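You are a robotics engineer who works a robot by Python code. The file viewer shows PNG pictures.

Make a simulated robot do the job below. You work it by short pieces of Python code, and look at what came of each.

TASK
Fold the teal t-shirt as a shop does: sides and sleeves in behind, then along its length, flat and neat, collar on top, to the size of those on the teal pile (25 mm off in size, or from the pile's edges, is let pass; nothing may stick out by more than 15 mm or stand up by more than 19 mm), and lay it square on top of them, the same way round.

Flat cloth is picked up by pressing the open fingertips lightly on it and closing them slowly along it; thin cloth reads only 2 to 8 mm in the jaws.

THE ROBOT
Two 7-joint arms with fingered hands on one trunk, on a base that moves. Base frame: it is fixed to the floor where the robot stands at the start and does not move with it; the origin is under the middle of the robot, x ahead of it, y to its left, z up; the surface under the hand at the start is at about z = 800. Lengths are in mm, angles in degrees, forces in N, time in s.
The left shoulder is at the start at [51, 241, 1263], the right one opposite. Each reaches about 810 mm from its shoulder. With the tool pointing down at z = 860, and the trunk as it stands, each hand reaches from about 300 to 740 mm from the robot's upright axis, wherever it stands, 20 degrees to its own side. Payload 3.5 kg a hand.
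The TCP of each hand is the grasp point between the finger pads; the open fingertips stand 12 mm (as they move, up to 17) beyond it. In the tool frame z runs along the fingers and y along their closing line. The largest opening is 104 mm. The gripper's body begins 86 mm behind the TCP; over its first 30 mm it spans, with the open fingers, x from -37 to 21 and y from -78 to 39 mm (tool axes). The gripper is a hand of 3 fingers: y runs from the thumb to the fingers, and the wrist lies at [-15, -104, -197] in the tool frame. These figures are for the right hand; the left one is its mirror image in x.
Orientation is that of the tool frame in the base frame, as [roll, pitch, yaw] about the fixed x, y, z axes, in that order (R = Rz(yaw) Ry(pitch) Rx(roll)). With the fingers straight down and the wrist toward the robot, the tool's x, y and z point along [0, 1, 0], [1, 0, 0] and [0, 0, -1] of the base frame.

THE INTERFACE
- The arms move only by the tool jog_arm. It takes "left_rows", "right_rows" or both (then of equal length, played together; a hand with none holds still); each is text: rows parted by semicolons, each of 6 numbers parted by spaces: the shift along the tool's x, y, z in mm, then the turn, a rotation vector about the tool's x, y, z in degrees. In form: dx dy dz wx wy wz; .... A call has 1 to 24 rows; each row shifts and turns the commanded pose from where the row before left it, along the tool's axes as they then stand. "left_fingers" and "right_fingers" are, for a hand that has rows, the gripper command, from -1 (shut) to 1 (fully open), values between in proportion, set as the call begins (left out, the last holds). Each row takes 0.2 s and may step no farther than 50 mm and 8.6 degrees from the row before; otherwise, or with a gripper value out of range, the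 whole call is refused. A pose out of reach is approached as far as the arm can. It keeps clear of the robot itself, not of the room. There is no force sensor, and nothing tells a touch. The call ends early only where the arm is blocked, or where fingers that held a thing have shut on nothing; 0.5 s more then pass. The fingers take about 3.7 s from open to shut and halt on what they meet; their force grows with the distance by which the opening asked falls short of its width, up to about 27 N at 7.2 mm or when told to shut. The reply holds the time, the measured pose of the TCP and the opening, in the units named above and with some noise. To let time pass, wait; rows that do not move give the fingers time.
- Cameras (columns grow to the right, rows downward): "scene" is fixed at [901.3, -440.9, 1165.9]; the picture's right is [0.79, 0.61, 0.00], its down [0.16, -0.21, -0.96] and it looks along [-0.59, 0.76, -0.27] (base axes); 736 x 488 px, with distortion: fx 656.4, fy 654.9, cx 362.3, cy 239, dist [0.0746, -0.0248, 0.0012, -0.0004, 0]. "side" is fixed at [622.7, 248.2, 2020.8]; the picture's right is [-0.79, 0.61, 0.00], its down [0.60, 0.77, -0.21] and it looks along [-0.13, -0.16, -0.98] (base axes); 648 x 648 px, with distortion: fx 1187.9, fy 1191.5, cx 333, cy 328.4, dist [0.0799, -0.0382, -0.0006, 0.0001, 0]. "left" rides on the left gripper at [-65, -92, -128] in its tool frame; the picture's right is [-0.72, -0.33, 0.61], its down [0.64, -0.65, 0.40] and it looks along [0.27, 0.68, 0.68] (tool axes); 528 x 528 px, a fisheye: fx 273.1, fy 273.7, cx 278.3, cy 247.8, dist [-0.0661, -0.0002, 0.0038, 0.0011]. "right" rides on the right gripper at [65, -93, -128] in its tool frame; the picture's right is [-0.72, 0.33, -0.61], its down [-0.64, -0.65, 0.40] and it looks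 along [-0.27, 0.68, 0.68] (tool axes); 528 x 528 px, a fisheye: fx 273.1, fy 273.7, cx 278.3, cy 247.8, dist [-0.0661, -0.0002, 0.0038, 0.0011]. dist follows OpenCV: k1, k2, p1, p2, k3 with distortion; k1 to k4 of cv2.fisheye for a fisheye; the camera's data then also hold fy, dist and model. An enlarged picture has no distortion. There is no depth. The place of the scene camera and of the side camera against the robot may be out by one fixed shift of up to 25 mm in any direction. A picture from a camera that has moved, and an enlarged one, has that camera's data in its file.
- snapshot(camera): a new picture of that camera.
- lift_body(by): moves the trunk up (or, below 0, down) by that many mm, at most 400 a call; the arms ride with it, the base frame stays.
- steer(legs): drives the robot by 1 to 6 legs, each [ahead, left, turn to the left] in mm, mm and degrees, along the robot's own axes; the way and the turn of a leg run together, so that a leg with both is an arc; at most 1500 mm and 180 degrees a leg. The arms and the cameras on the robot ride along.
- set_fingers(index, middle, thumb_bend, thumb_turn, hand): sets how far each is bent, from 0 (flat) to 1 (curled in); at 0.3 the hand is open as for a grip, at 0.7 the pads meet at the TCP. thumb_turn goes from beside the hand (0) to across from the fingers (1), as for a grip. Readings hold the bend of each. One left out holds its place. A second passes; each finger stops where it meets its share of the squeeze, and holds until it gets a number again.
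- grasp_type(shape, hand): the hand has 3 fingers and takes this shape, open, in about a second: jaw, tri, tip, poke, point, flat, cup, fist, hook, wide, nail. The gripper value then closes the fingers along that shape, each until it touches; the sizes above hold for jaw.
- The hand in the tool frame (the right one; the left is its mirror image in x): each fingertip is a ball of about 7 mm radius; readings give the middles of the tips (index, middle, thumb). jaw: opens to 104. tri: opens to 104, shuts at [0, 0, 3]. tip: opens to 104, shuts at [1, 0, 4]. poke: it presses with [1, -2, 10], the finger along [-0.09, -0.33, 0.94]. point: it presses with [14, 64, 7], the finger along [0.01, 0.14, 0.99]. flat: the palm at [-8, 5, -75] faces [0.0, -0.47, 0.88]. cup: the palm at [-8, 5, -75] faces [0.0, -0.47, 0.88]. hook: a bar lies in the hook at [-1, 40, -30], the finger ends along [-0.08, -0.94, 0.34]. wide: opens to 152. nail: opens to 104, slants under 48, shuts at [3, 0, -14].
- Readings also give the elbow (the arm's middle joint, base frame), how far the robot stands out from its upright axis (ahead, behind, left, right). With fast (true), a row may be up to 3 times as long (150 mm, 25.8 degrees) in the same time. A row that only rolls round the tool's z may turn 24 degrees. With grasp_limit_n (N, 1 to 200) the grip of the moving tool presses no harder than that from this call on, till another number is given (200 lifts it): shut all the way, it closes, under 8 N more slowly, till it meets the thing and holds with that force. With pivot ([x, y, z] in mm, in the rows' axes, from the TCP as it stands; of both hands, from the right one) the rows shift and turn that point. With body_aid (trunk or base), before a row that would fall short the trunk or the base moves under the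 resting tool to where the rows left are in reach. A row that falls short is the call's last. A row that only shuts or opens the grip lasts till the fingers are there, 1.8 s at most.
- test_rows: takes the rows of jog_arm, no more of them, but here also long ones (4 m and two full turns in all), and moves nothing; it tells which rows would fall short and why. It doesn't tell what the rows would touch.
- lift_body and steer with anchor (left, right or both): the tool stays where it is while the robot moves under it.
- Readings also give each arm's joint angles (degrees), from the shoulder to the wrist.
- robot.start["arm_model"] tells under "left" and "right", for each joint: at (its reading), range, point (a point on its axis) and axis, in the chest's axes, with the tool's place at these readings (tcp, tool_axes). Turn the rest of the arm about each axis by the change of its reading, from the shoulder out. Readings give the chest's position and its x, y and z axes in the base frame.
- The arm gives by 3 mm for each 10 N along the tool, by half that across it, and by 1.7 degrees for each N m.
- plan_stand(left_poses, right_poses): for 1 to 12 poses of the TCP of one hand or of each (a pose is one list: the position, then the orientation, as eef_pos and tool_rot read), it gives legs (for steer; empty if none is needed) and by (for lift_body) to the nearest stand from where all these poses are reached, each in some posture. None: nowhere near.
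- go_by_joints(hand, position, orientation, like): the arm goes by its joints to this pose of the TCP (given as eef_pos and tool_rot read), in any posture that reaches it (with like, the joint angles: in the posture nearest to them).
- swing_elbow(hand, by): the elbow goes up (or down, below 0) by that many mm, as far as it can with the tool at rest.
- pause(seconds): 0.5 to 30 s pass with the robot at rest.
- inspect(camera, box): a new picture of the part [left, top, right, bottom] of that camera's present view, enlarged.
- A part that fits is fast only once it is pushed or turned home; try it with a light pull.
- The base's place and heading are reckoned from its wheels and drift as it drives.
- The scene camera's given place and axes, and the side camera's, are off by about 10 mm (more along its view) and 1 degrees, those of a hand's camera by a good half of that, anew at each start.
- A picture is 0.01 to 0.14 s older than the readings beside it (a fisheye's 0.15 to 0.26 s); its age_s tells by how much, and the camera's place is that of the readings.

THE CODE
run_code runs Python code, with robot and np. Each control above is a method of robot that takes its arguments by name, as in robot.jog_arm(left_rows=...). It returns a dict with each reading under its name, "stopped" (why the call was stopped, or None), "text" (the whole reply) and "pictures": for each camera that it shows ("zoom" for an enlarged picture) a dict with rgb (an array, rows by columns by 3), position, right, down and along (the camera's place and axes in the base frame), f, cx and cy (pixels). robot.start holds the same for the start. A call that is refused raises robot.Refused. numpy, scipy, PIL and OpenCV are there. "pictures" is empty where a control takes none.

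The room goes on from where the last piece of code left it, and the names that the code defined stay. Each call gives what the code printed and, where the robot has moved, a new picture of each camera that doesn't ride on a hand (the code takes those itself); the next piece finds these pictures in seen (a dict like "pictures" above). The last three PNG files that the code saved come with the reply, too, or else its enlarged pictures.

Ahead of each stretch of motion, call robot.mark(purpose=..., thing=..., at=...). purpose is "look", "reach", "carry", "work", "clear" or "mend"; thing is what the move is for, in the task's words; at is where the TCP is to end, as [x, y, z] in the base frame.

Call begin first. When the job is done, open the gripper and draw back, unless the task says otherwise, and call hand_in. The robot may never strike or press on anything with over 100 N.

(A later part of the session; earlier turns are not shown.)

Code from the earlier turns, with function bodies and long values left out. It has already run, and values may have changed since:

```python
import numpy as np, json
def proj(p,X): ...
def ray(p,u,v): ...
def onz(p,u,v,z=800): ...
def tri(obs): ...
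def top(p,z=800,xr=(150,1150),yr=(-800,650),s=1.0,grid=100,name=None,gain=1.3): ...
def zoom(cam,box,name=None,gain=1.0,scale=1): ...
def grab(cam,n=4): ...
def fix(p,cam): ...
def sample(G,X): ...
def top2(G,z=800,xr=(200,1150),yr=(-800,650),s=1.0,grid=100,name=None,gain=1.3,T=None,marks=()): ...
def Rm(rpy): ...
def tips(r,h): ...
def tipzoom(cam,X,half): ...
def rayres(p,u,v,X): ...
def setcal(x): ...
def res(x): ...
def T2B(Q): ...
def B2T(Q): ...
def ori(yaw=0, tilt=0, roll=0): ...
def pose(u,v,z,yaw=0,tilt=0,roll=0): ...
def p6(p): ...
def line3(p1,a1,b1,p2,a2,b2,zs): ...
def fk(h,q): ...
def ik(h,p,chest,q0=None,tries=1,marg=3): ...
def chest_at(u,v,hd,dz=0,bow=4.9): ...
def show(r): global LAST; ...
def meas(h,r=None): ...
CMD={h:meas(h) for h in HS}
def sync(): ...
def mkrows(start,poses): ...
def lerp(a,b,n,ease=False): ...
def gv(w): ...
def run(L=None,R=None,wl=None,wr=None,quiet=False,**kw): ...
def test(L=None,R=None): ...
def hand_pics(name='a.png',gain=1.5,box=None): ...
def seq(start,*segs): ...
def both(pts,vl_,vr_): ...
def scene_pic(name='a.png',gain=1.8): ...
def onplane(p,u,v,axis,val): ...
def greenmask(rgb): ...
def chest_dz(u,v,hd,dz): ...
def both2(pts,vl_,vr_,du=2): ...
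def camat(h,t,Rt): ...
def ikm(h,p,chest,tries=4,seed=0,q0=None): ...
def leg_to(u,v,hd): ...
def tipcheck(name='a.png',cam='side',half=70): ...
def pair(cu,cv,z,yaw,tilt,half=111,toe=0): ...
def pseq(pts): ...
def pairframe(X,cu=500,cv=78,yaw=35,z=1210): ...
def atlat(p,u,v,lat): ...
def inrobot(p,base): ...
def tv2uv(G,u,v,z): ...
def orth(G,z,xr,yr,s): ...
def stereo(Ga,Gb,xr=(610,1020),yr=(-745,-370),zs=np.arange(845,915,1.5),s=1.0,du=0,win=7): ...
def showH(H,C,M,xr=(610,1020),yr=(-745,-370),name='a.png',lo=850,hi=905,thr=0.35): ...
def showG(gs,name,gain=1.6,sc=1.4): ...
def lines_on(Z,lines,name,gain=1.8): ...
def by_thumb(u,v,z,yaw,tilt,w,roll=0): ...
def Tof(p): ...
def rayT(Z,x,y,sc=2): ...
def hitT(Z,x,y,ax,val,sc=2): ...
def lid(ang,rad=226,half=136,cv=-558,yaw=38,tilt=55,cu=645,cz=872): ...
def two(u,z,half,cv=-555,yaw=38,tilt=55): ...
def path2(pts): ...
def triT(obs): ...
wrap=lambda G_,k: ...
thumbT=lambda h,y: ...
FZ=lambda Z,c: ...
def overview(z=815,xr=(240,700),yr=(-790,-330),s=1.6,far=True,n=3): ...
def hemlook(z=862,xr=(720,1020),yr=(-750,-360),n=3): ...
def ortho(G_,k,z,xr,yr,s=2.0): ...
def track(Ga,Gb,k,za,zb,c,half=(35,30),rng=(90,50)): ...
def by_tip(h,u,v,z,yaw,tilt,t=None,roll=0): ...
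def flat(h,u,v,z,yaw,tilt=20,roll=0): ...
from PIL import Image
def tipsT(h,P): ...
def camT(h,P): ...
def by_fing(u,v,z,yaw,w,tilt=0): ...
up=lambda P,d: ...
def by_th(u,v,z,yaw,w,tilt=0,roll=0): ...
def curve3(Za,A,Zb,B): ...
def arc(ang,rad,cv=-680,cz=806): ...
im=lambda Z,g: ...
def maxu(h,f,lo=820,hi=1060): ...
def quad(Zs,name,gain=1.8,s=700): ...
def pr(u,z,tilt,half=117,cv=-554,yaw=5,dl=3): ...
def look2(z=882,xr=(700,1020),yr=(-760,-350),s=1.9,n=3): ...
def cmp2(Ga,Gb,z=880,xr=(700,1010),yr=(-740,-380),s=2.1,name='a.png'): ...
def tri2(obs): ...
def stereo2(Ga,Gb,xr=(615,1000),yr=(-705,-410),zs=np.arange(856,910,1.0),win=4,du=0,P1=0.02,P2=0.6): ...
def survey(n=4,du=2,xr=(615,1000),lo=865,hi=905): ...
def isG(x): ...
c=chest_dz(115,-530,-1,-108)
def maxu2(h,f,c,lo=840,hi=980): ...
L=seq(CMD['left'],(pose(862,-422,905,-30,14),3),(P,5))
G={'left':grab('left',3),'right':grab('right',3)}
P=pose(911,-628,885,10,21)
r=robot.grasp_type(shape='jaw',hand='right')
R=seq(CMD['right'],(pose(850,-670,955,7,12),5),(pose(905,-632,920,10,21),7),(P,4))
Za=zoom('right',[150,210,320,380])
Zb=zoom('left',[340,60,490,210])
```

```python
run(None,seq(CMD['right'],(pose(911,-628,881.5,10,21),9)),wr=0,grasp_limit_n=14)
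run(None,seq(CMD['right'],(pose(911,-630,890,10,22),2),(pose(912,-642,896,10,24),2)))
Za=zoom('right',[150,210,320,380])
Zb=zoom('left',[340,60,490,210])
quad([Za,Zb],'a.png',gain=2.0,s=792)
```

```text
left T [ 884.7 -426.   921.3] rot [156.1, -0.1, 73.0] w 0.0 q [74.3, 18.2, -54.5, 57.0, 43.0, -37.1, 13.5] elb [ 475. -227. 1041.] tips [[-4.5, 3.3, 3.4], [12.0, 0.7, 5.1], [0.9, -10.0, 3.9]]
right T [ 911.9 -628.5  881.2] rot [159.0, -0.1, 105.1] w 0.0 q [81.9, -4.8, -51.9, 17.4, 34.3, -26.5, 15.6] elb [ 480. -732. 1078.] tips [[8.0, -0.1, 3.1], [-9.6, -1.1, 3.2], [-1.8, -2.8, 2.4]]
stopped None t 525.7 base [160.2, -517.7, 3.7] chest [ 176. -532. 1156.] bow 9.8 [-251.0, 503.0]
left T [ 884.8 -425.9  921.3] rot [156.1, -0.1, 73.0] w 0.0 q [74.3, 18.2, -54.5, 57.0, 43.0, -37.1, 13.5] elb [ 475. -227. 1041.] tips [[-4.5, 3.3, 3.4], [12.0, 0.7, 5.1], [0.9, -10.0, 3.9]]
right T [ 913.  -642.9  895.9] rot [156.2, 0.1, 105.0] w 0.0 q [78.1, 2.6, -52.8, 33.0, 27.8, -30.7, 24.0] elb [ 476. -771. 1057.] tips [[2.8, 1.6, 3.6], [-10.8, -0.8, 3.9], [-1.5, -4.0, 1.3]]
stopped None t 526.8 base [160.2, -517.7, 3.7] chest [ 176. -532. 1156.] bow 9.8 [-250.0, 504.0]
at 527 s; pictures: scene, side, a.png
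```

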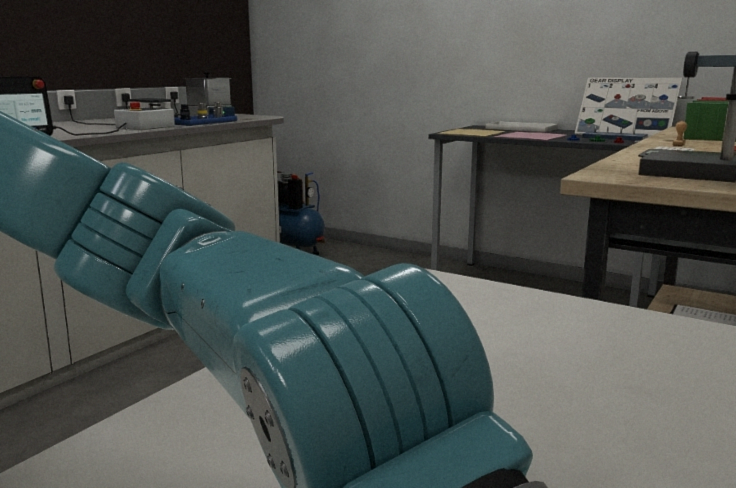

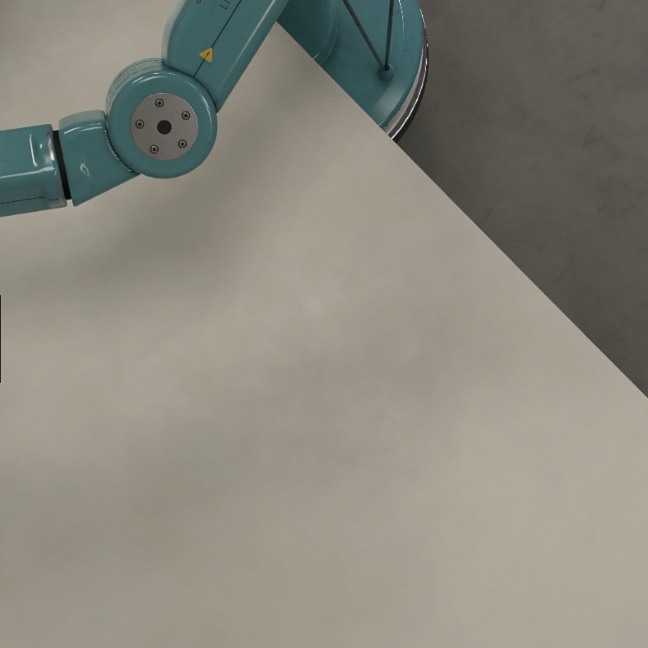

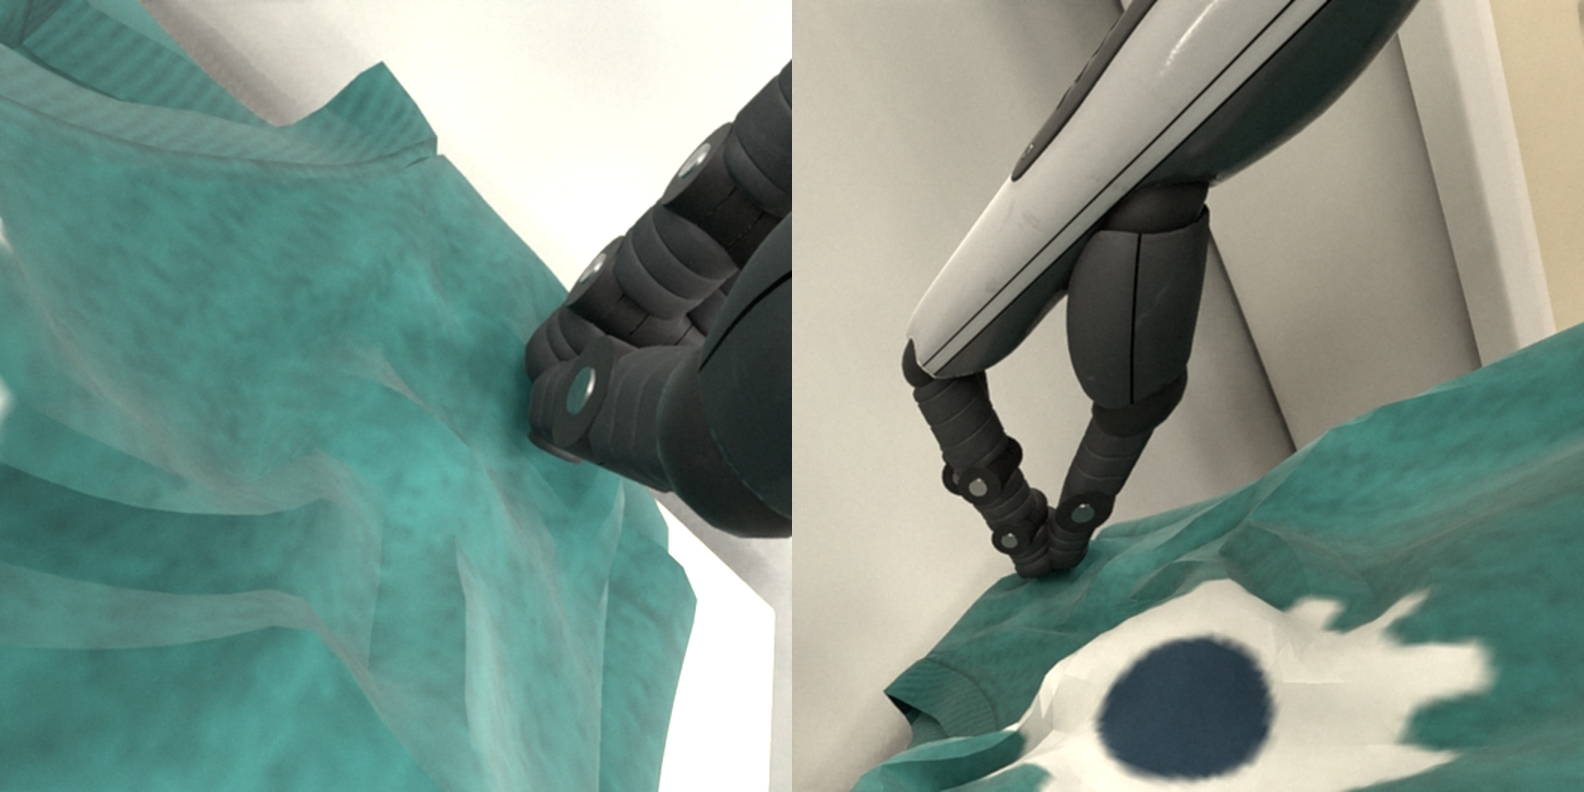

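```python
Za=zoom('right',[225,265,295,335])
Zb=zoom('left',[375,135,425,185])
quad([Za,Zb],'a.png',gain=2.2,s=792)
```

```text
at 527 s; pictures: a.png
```

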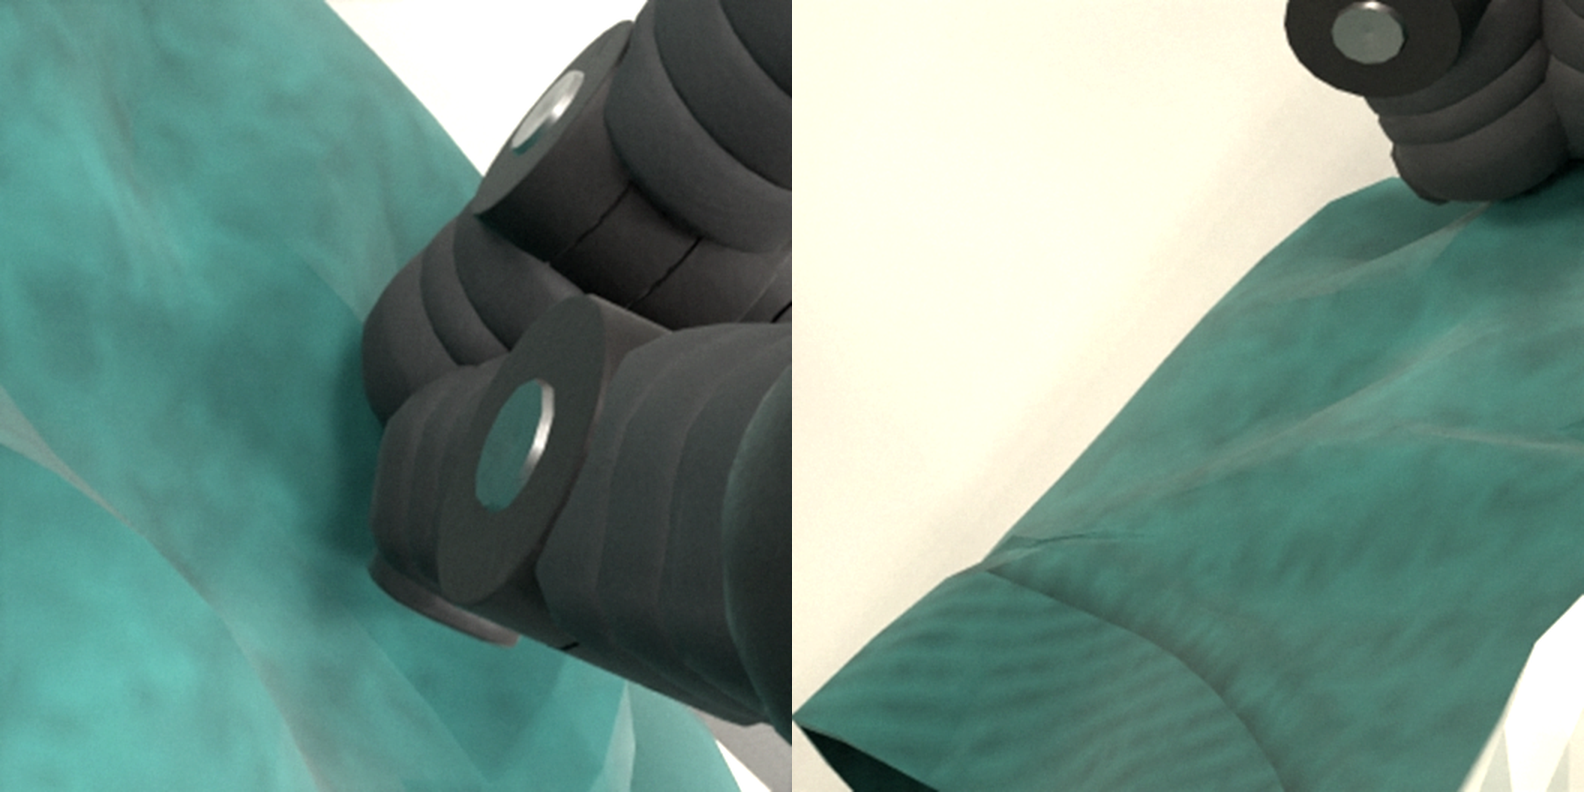

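```python
Zb0=zoom('left',[340,60,490,210])
run(None,seq(CMD['right'],(pose(913,-657,899,10,26),3)))
Zb=zoom('left',[340,60,490,210])
quad([Zb0,Zb],'a.png',gain=2.0,s=792)
```

```text
left T [ 884.8 -425.9  921.3] rot [156.1, -0.1, 73.1] w 0.0 q [74.3, 18.2, -54.5, 57.0, 43.0, -37.1, 13.5] elb [ 475. -227. 1041.] tips [[-4.5, 3.3, 3.4], [12.0, 0.7, 5.1], [0.9, -10.0, 3.9]]
right T [ 914.  -658.4  898.5] rot [154.1, -0.2, 105.0] w 0.0 q [76.1, 6.1, -52.2, 37.9, 26.5, -29.9, 25.1] elb [ 473. -789. 1047.] tips [[5.3, 3.5, 3.8], [-10.4, 1.4, 3.2], [-1.8, -2.4, 2.6]]
stopped None t 527.9 base [160.2, -517.7, 3.7] chest [ 176. -532. 1156.] bow 9.8 [-250.0, 504.0]
at 528 s; pictures: scene, side, a.png
```

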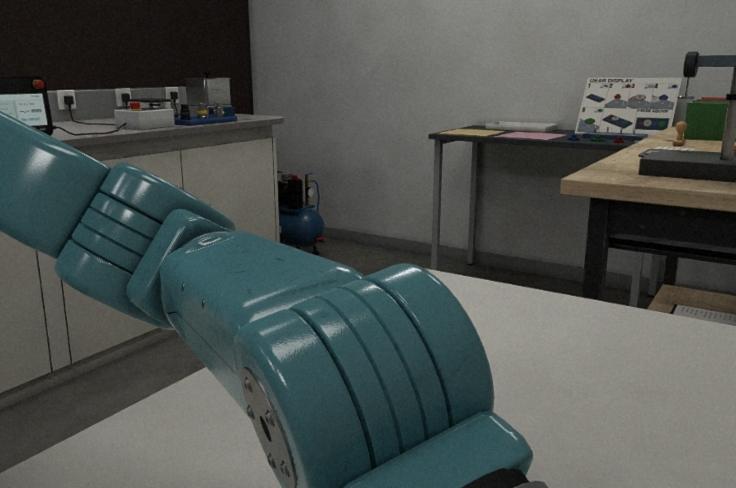

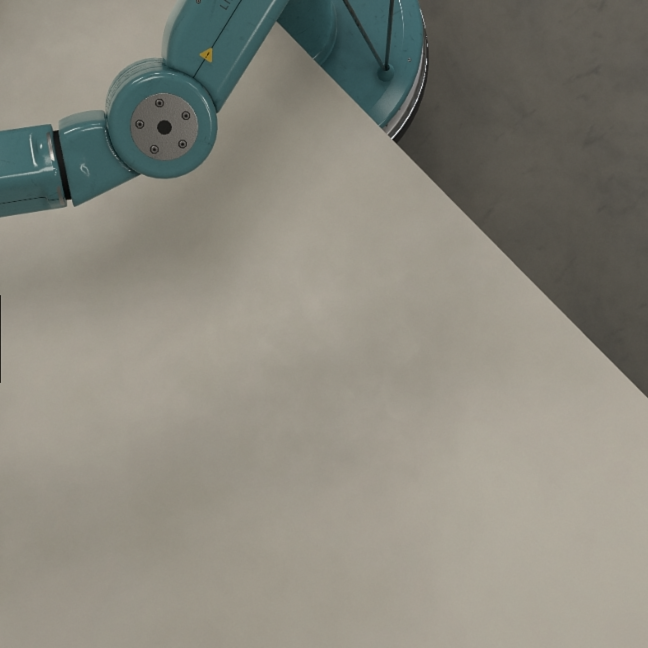

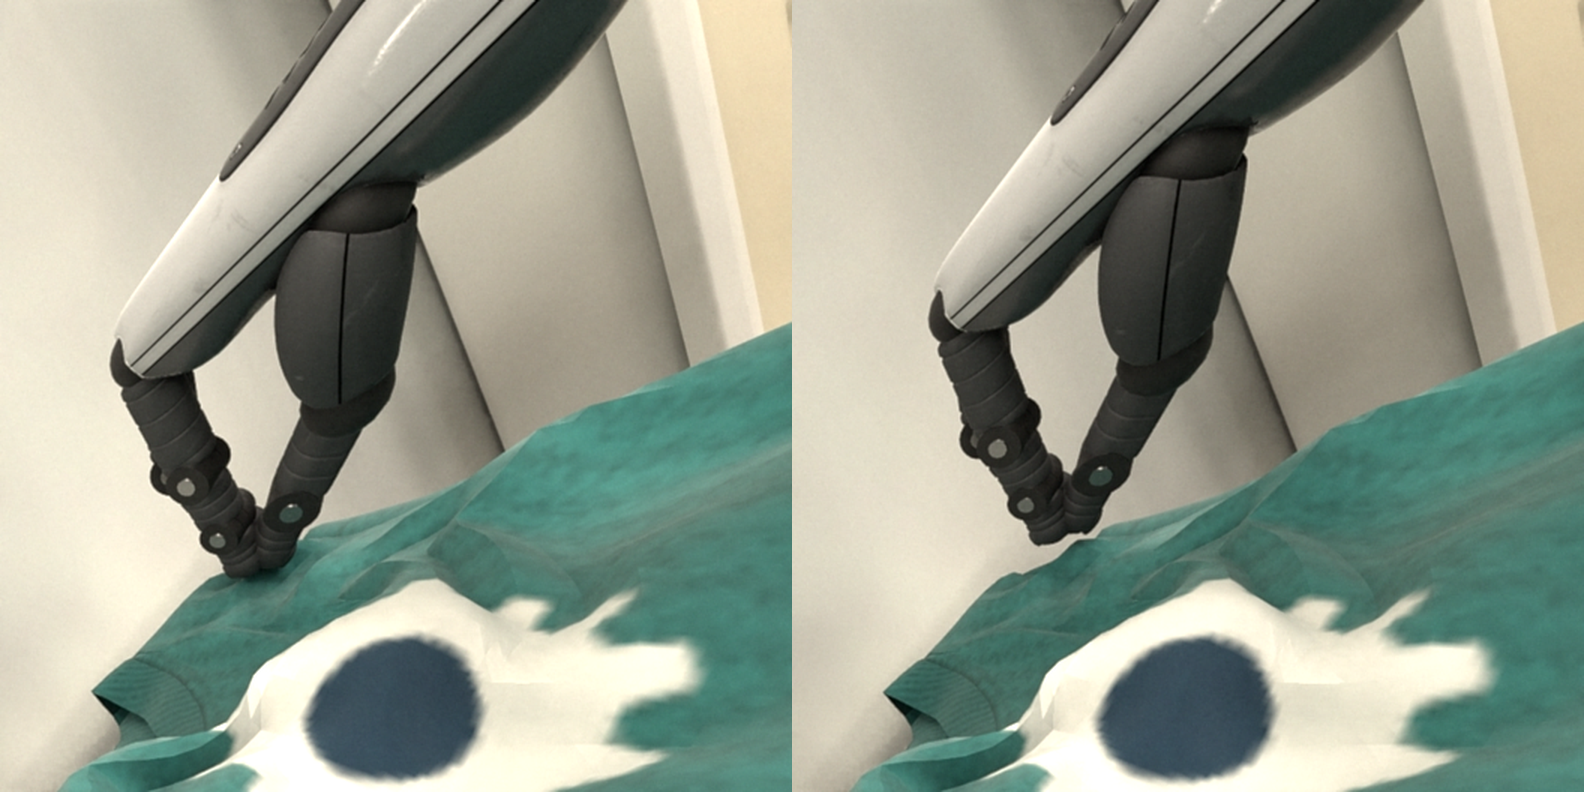

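```python
A=pose(922,-612,880,10,30); B=pose(926,-640,880,10,32)
R=seq(CMD['right'],(pose(920,-625,903,10,29),3),(up(A,14),1),(A,2),(B,5))
test(None,R)
robot.mark(purpose='mend',thing='teal t-shirt (right shoulder, slide it out)',at=[float(x) for x in B[0]])
run(None,R)
Za=zoom('right',[150,210,330,400])
Zb=zoom('left',[340,60,490,210])
quad([Za,Zb],'a.png',gain=2.0,s=792)
```

```text
every row is in reach
right fingertips at the last pose, as now bent (base frame): [[985.0, -547.0, 878.0], [988.0, -566.0, 878.0], [979.0, -557.0, 876.0]]
left T [ 884.7 -425.9  921.3] rot [156.1, -0.1, 73.1] w 0.0 q [74.3, 18.2, -54.5, 56.9, 43.0, -37.1, 13.5] elb [ 475. -227. 1041.] tips [[-4.5, 3.3, 3.4], [12.0, 0.7, 5.1], [0.9, -10.0, 3.9]]
right T [ 926.6 -641.1  879.8] rot [148.0, 0.0, 105.2] w 0.0 q [78.3, 1.0, -64.7, 24.5, 19.7, -14.7, 41.9] elb [ 476. -759. 1054.] tips [[8.3, -1.6, 2.2], [-13.8, -1.2, 3.9], [-0.4, 1.0, -0.1]]
stopped None t 531.0 base [160.2, -517.7, 3.7] chest [ 176. -531. 1156.] bow 9.8 [-250.0, 504.0]
at 531 s; pictures: scene, side, a.png
```

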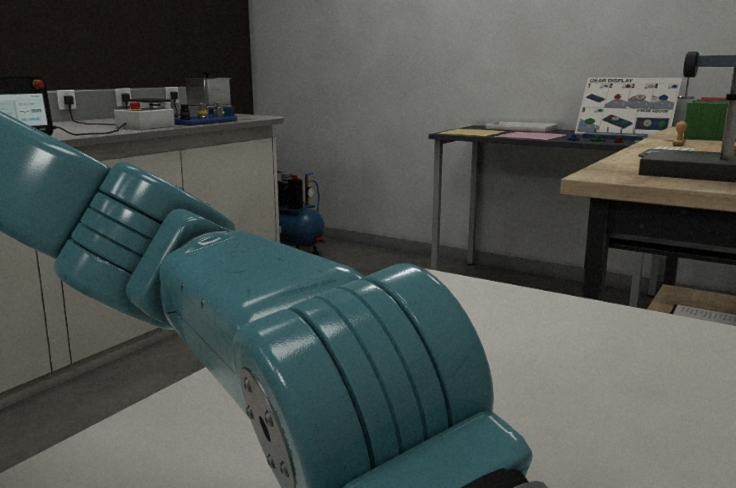

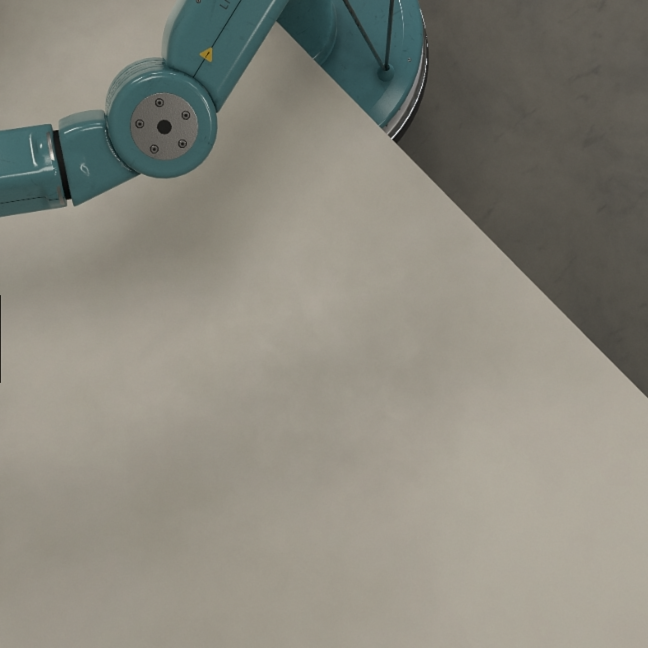

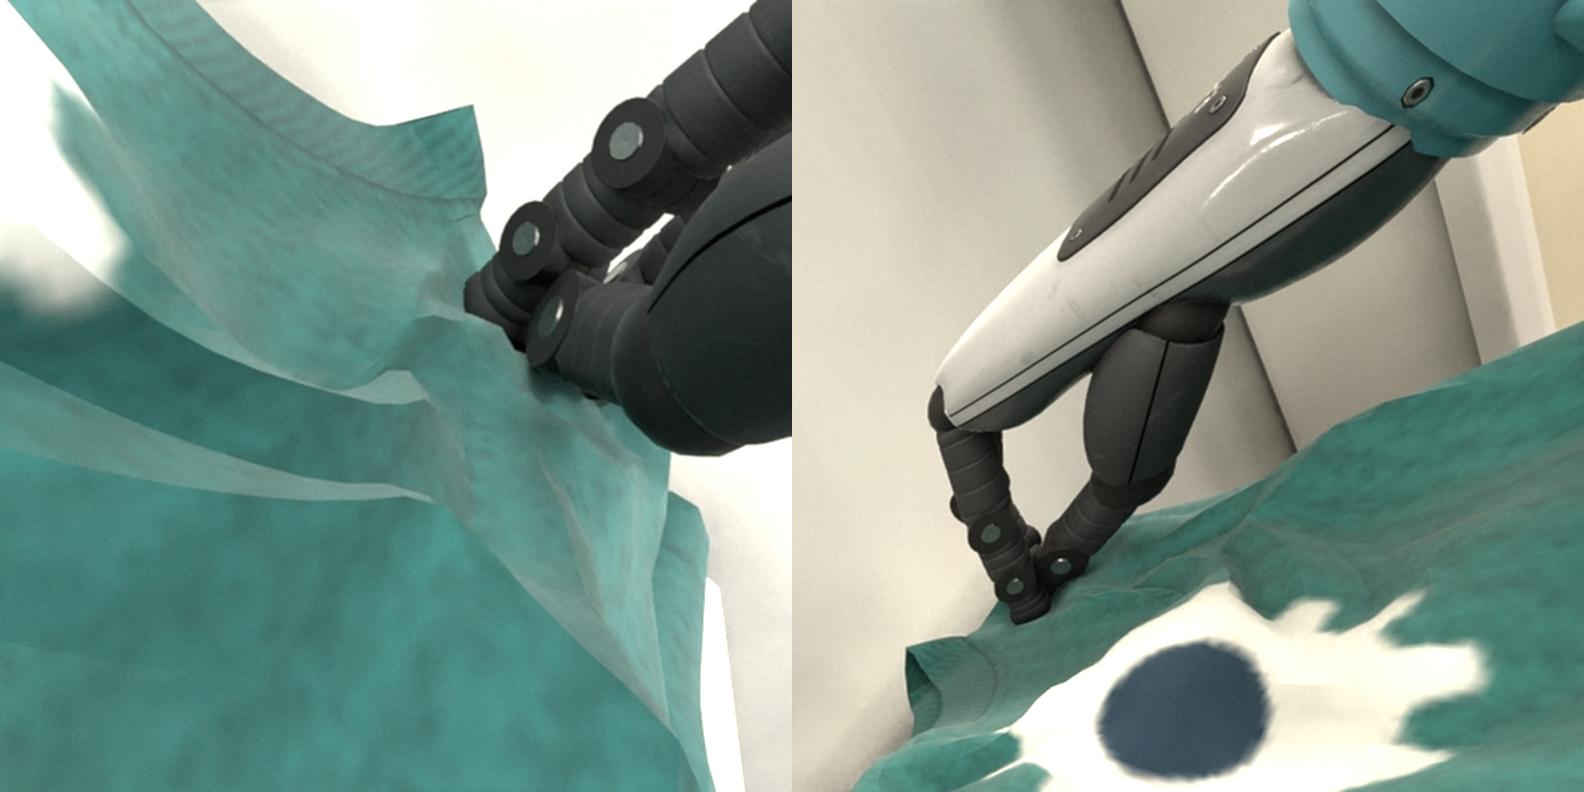

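```python
print('tip',triT([(Za,471,105,1.5),(Zb,906-792,648,1.5)]))
B=pose(930,-660,880,10,35)
Lf=pose(925,-426,915,-14,37)
L=seq(CMD['left'],(Lf,7));R=seq(CMD['right'],(B,4),(B,3))
test(L,R)
robot.mark(purpose='mend',thing='teal t-shirt (both shoulders to their places)',at=[float(x) for x in Lf[0]])
run(L,R)
G={'left':grab('left',3),'right':grab('right',3)}
showG([G],'c.png',gain=1.7,sc=1.5)
Za=zoom('right',[20,50,200,230])
Zb=zoom('left',[260,170,440,350])
quad([Za,Zb],'a.png',gain=2.0,s=792)
```

```text
tip (array([ 966., -602.,  887.]), [0.6, 0.6])
every row is in reach
left fingertips at the last pose, as now bent (base frame): [[963.0, -346.0, 913.0], [965.0, -329.0, 911.0], [953.0, -339.0, 904.0]]
right fingertips at the last pose, as now bent (base frame): [[985.0, -567.0, 877.0], [992.0, -587.0, 876.0], [988.0, -575.0, 880.0]]
left T [ 924.5 -425.5  913.8] rot [143.0, 0.1, 81.1] w 0.0 q [68.8, 10.5, -45.3, 47.3, 14.2, -21.6, 29.7] elb [ 470. -263. 1016.] tips [[-4.5, 3.3, 3.4], [12.0, 0.7, 5.1], [0.8, -11.0, 3.1]]
right T [ 931.  -661.1  879. ] rot [145.1, -0.2, 105.2] w 0.0 q [76.6, 3.2, -61.5, 25.4, 13.5, -11.0, 44.8] elb [ 472. -772. 1046.] tips [[2.8, -2.8, 1.1], [-11.8, 1.6, 4.7], [-4.3, 0.7, -0.8]]
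stopped None t 532.9 base [160.2, -517.7, 3.7] chest [ 176. -532. 1156.] bow 9.8 [-250.0, 504.0]
at 533 s; pictures: scene, side, c.png, a.png
```

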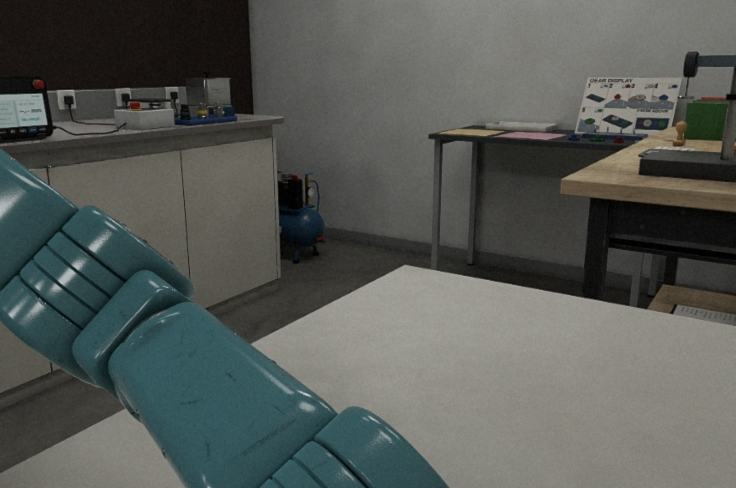

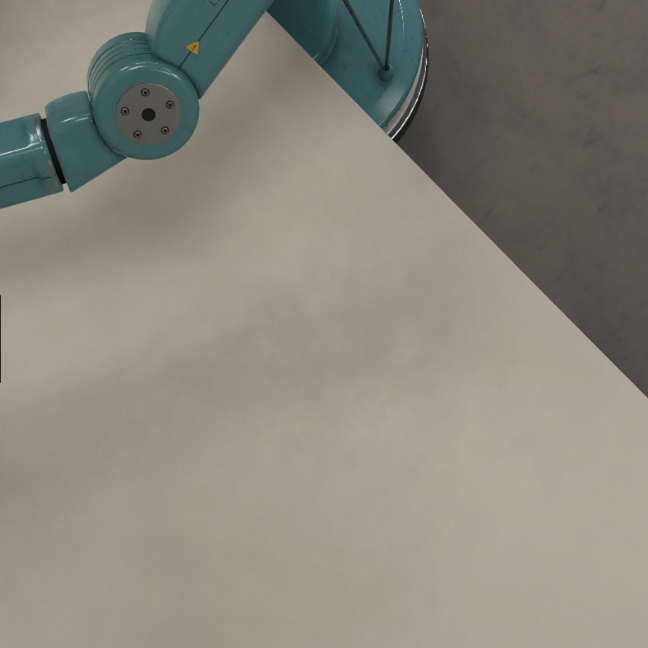

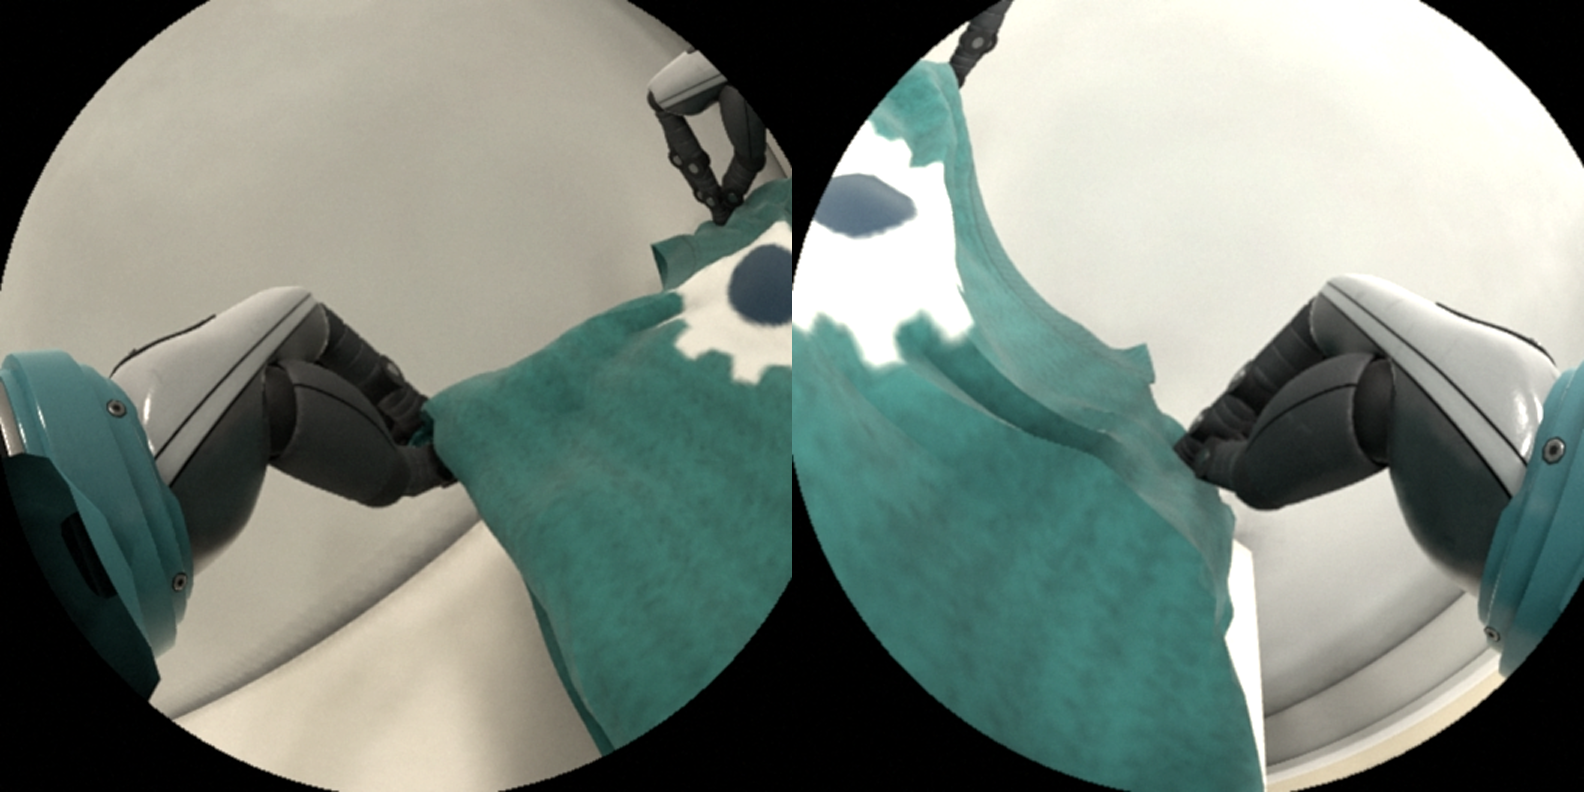

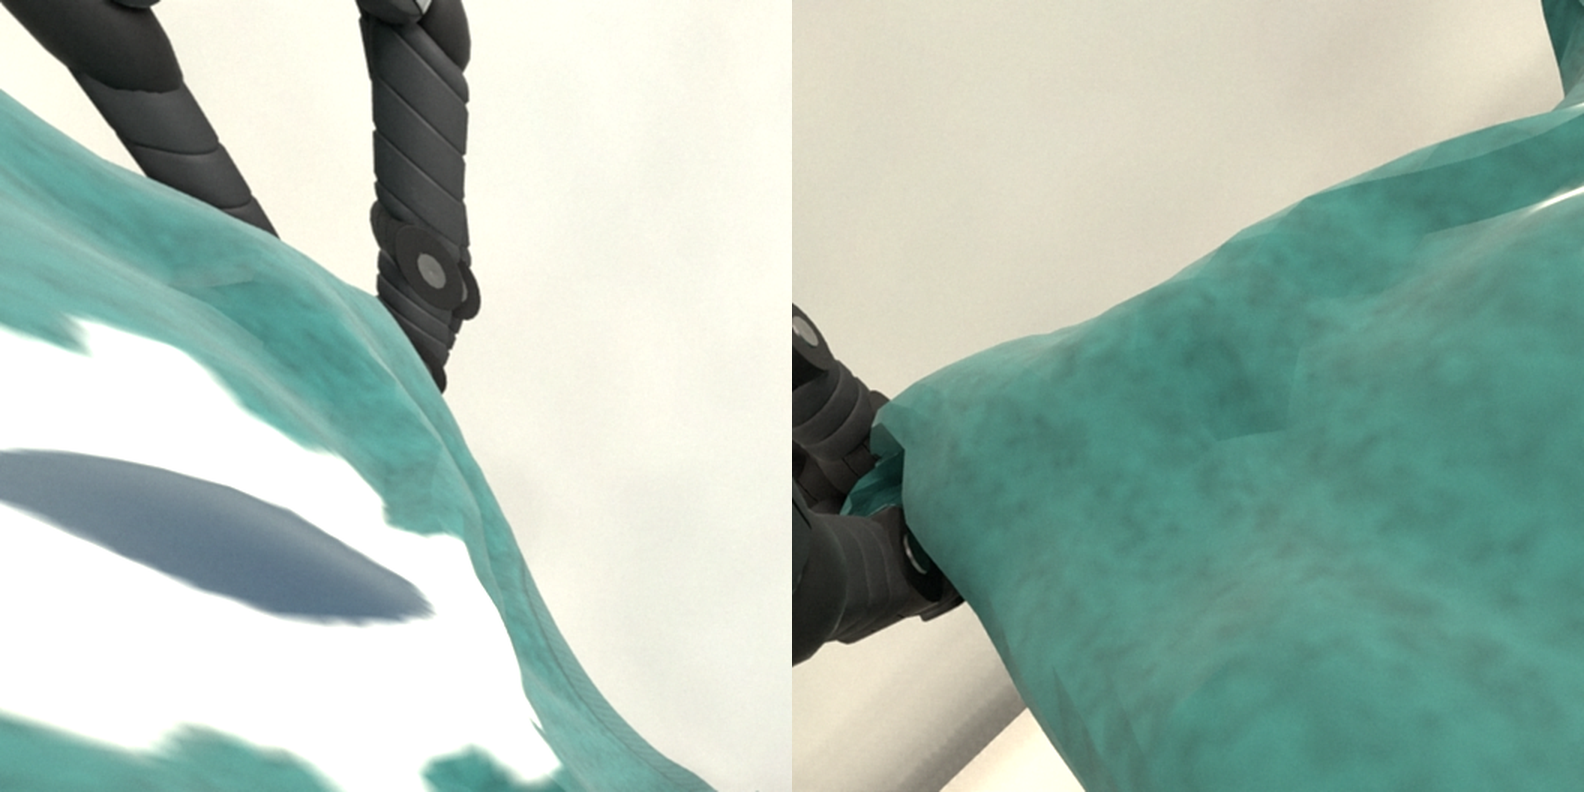

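```python
Za=zoom('right',[190,200,330,440])
Zb=zoom('left',[410,100,528,220])
quad([Za,Zb],'a.png',gain=1.7,s=792)
Image.fromarray(np.hstack([np.array(top2(G[k],z=882,xr=(740,1020),yr=(-730,-390),s=2.3,grid=25,T=T2B,name=None,gain=1.7)) for k in ['left','right']])).save('b.png')
```

```text
at 533 s; pictures: a.png, b.png
```

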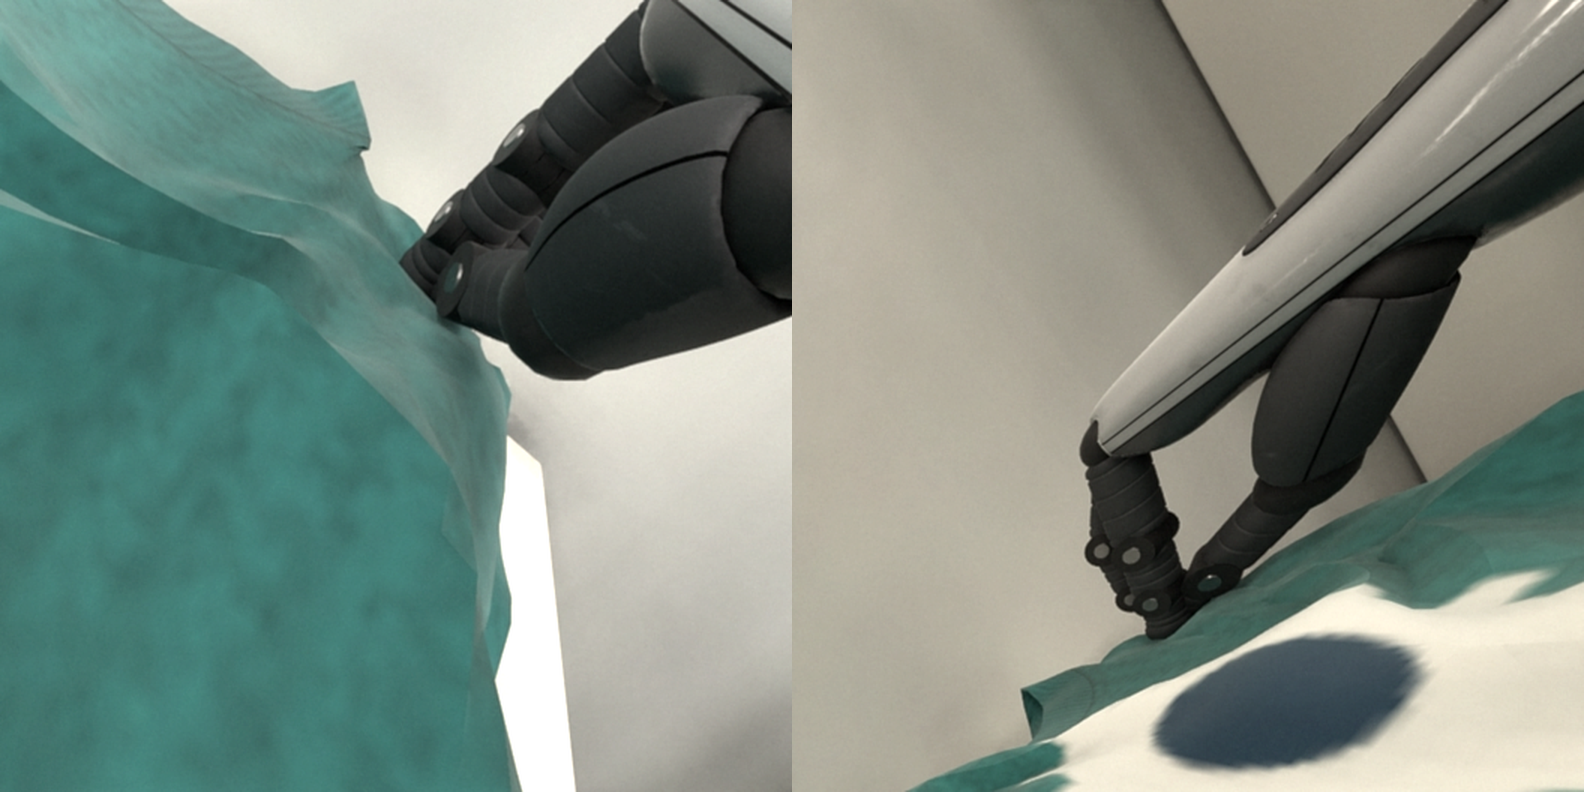

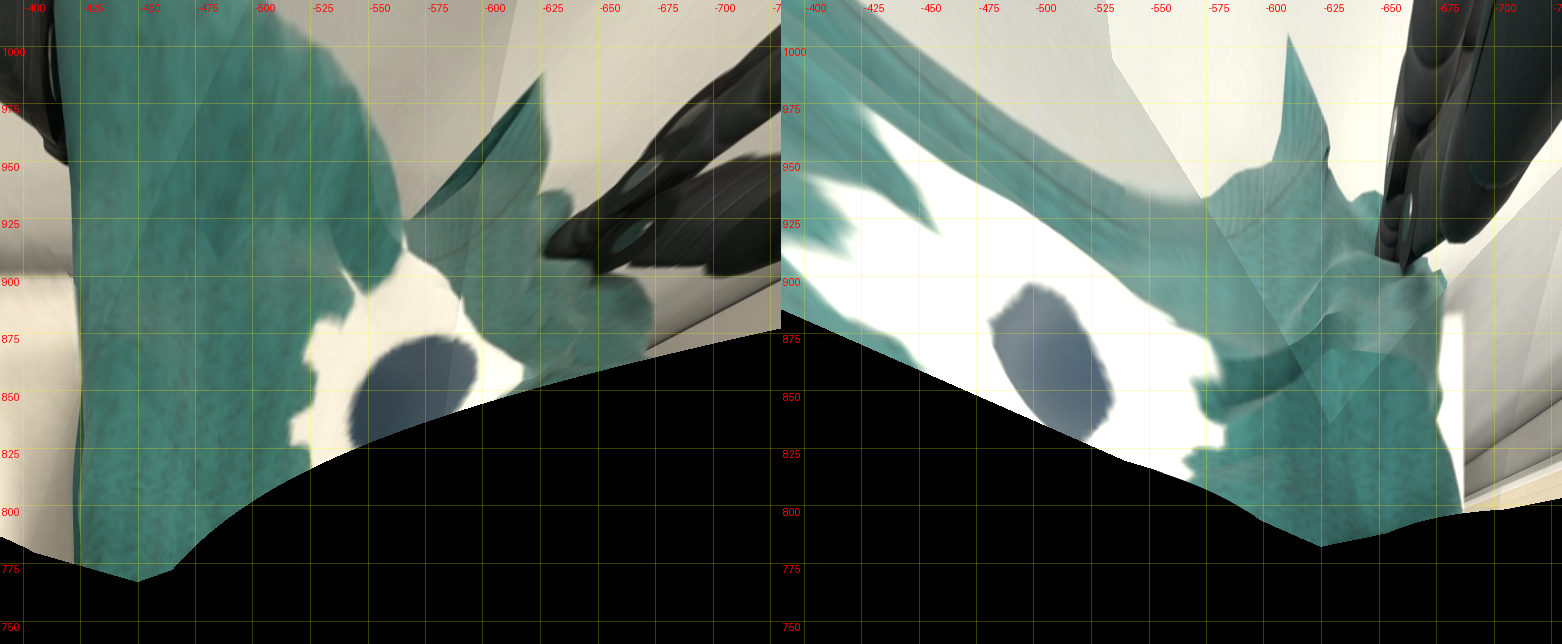

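```python
P=pose(868,-640,1000,10,7)
R=seq(CMD['right'],(pose(929,-661,888,10,35),3),(pose(922,-660,915,10,30),2),(pose(895,-650,970,10,18),3),(P,3))
test(None,R)
robot.mark(purpose='clear',thing='teal t-shirt (right shoulder)',at=[float(x) for x in P[0]])
run(None,R,wr=24)
G={'left':grab('left',2),'right':grab('right',3)}
Za=zoom('right',[70,90,220,240])
Zb=zoom('right',[130,190,290,380])
quad([Za,Zb],'a.png',gain=1.9,s=792)
top2(G['right'],z=885,xr=(700,1020),yr=(-720,-380),s=2.5,grid=25,name='c.png',gain=1.8,T=T2B)
```

```text
every row is in reach
right fingertips at the last pose, as now bent (base frame): [[920.0, -558.0, 997.0], [929.0, -571.0, 995.0], [925.0, -564.0, 1000.0]]
left T [ 924.9 -426.4  913.7] rot [143.0, 0.0, 81.2] w 0.0 q [68.9, 10.2, -45.3, 46.9, 14.1, -21.4, 29.6] elb [ 470. -264. 1016.] tips [[-4.5, 3.3, 3.4], [12.0, 0.7, 5.1], [0.8, -11.0, 3.1]]
right T [ 869.  -641.   999.9] rot [173.0, 0.0, 105.0] w 22.8 q [95.3, 6.4, -66.7, 39.6, 54.0, -59.3, 21.9] elb [ 492. -788. 1141.] tips [[6.0, 19.2, 3.4], [-11.0, 19.5, 3.8], [-0.5, -20.5, 2.3]]
stopped None t 535.8 base [160.2, -517.7, 3.7] chest [ 176. -532. 1157.] bow 9.8 [-250.0, 504.0]
at 536 s; pictures: scene, side, a.png, c.png
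```

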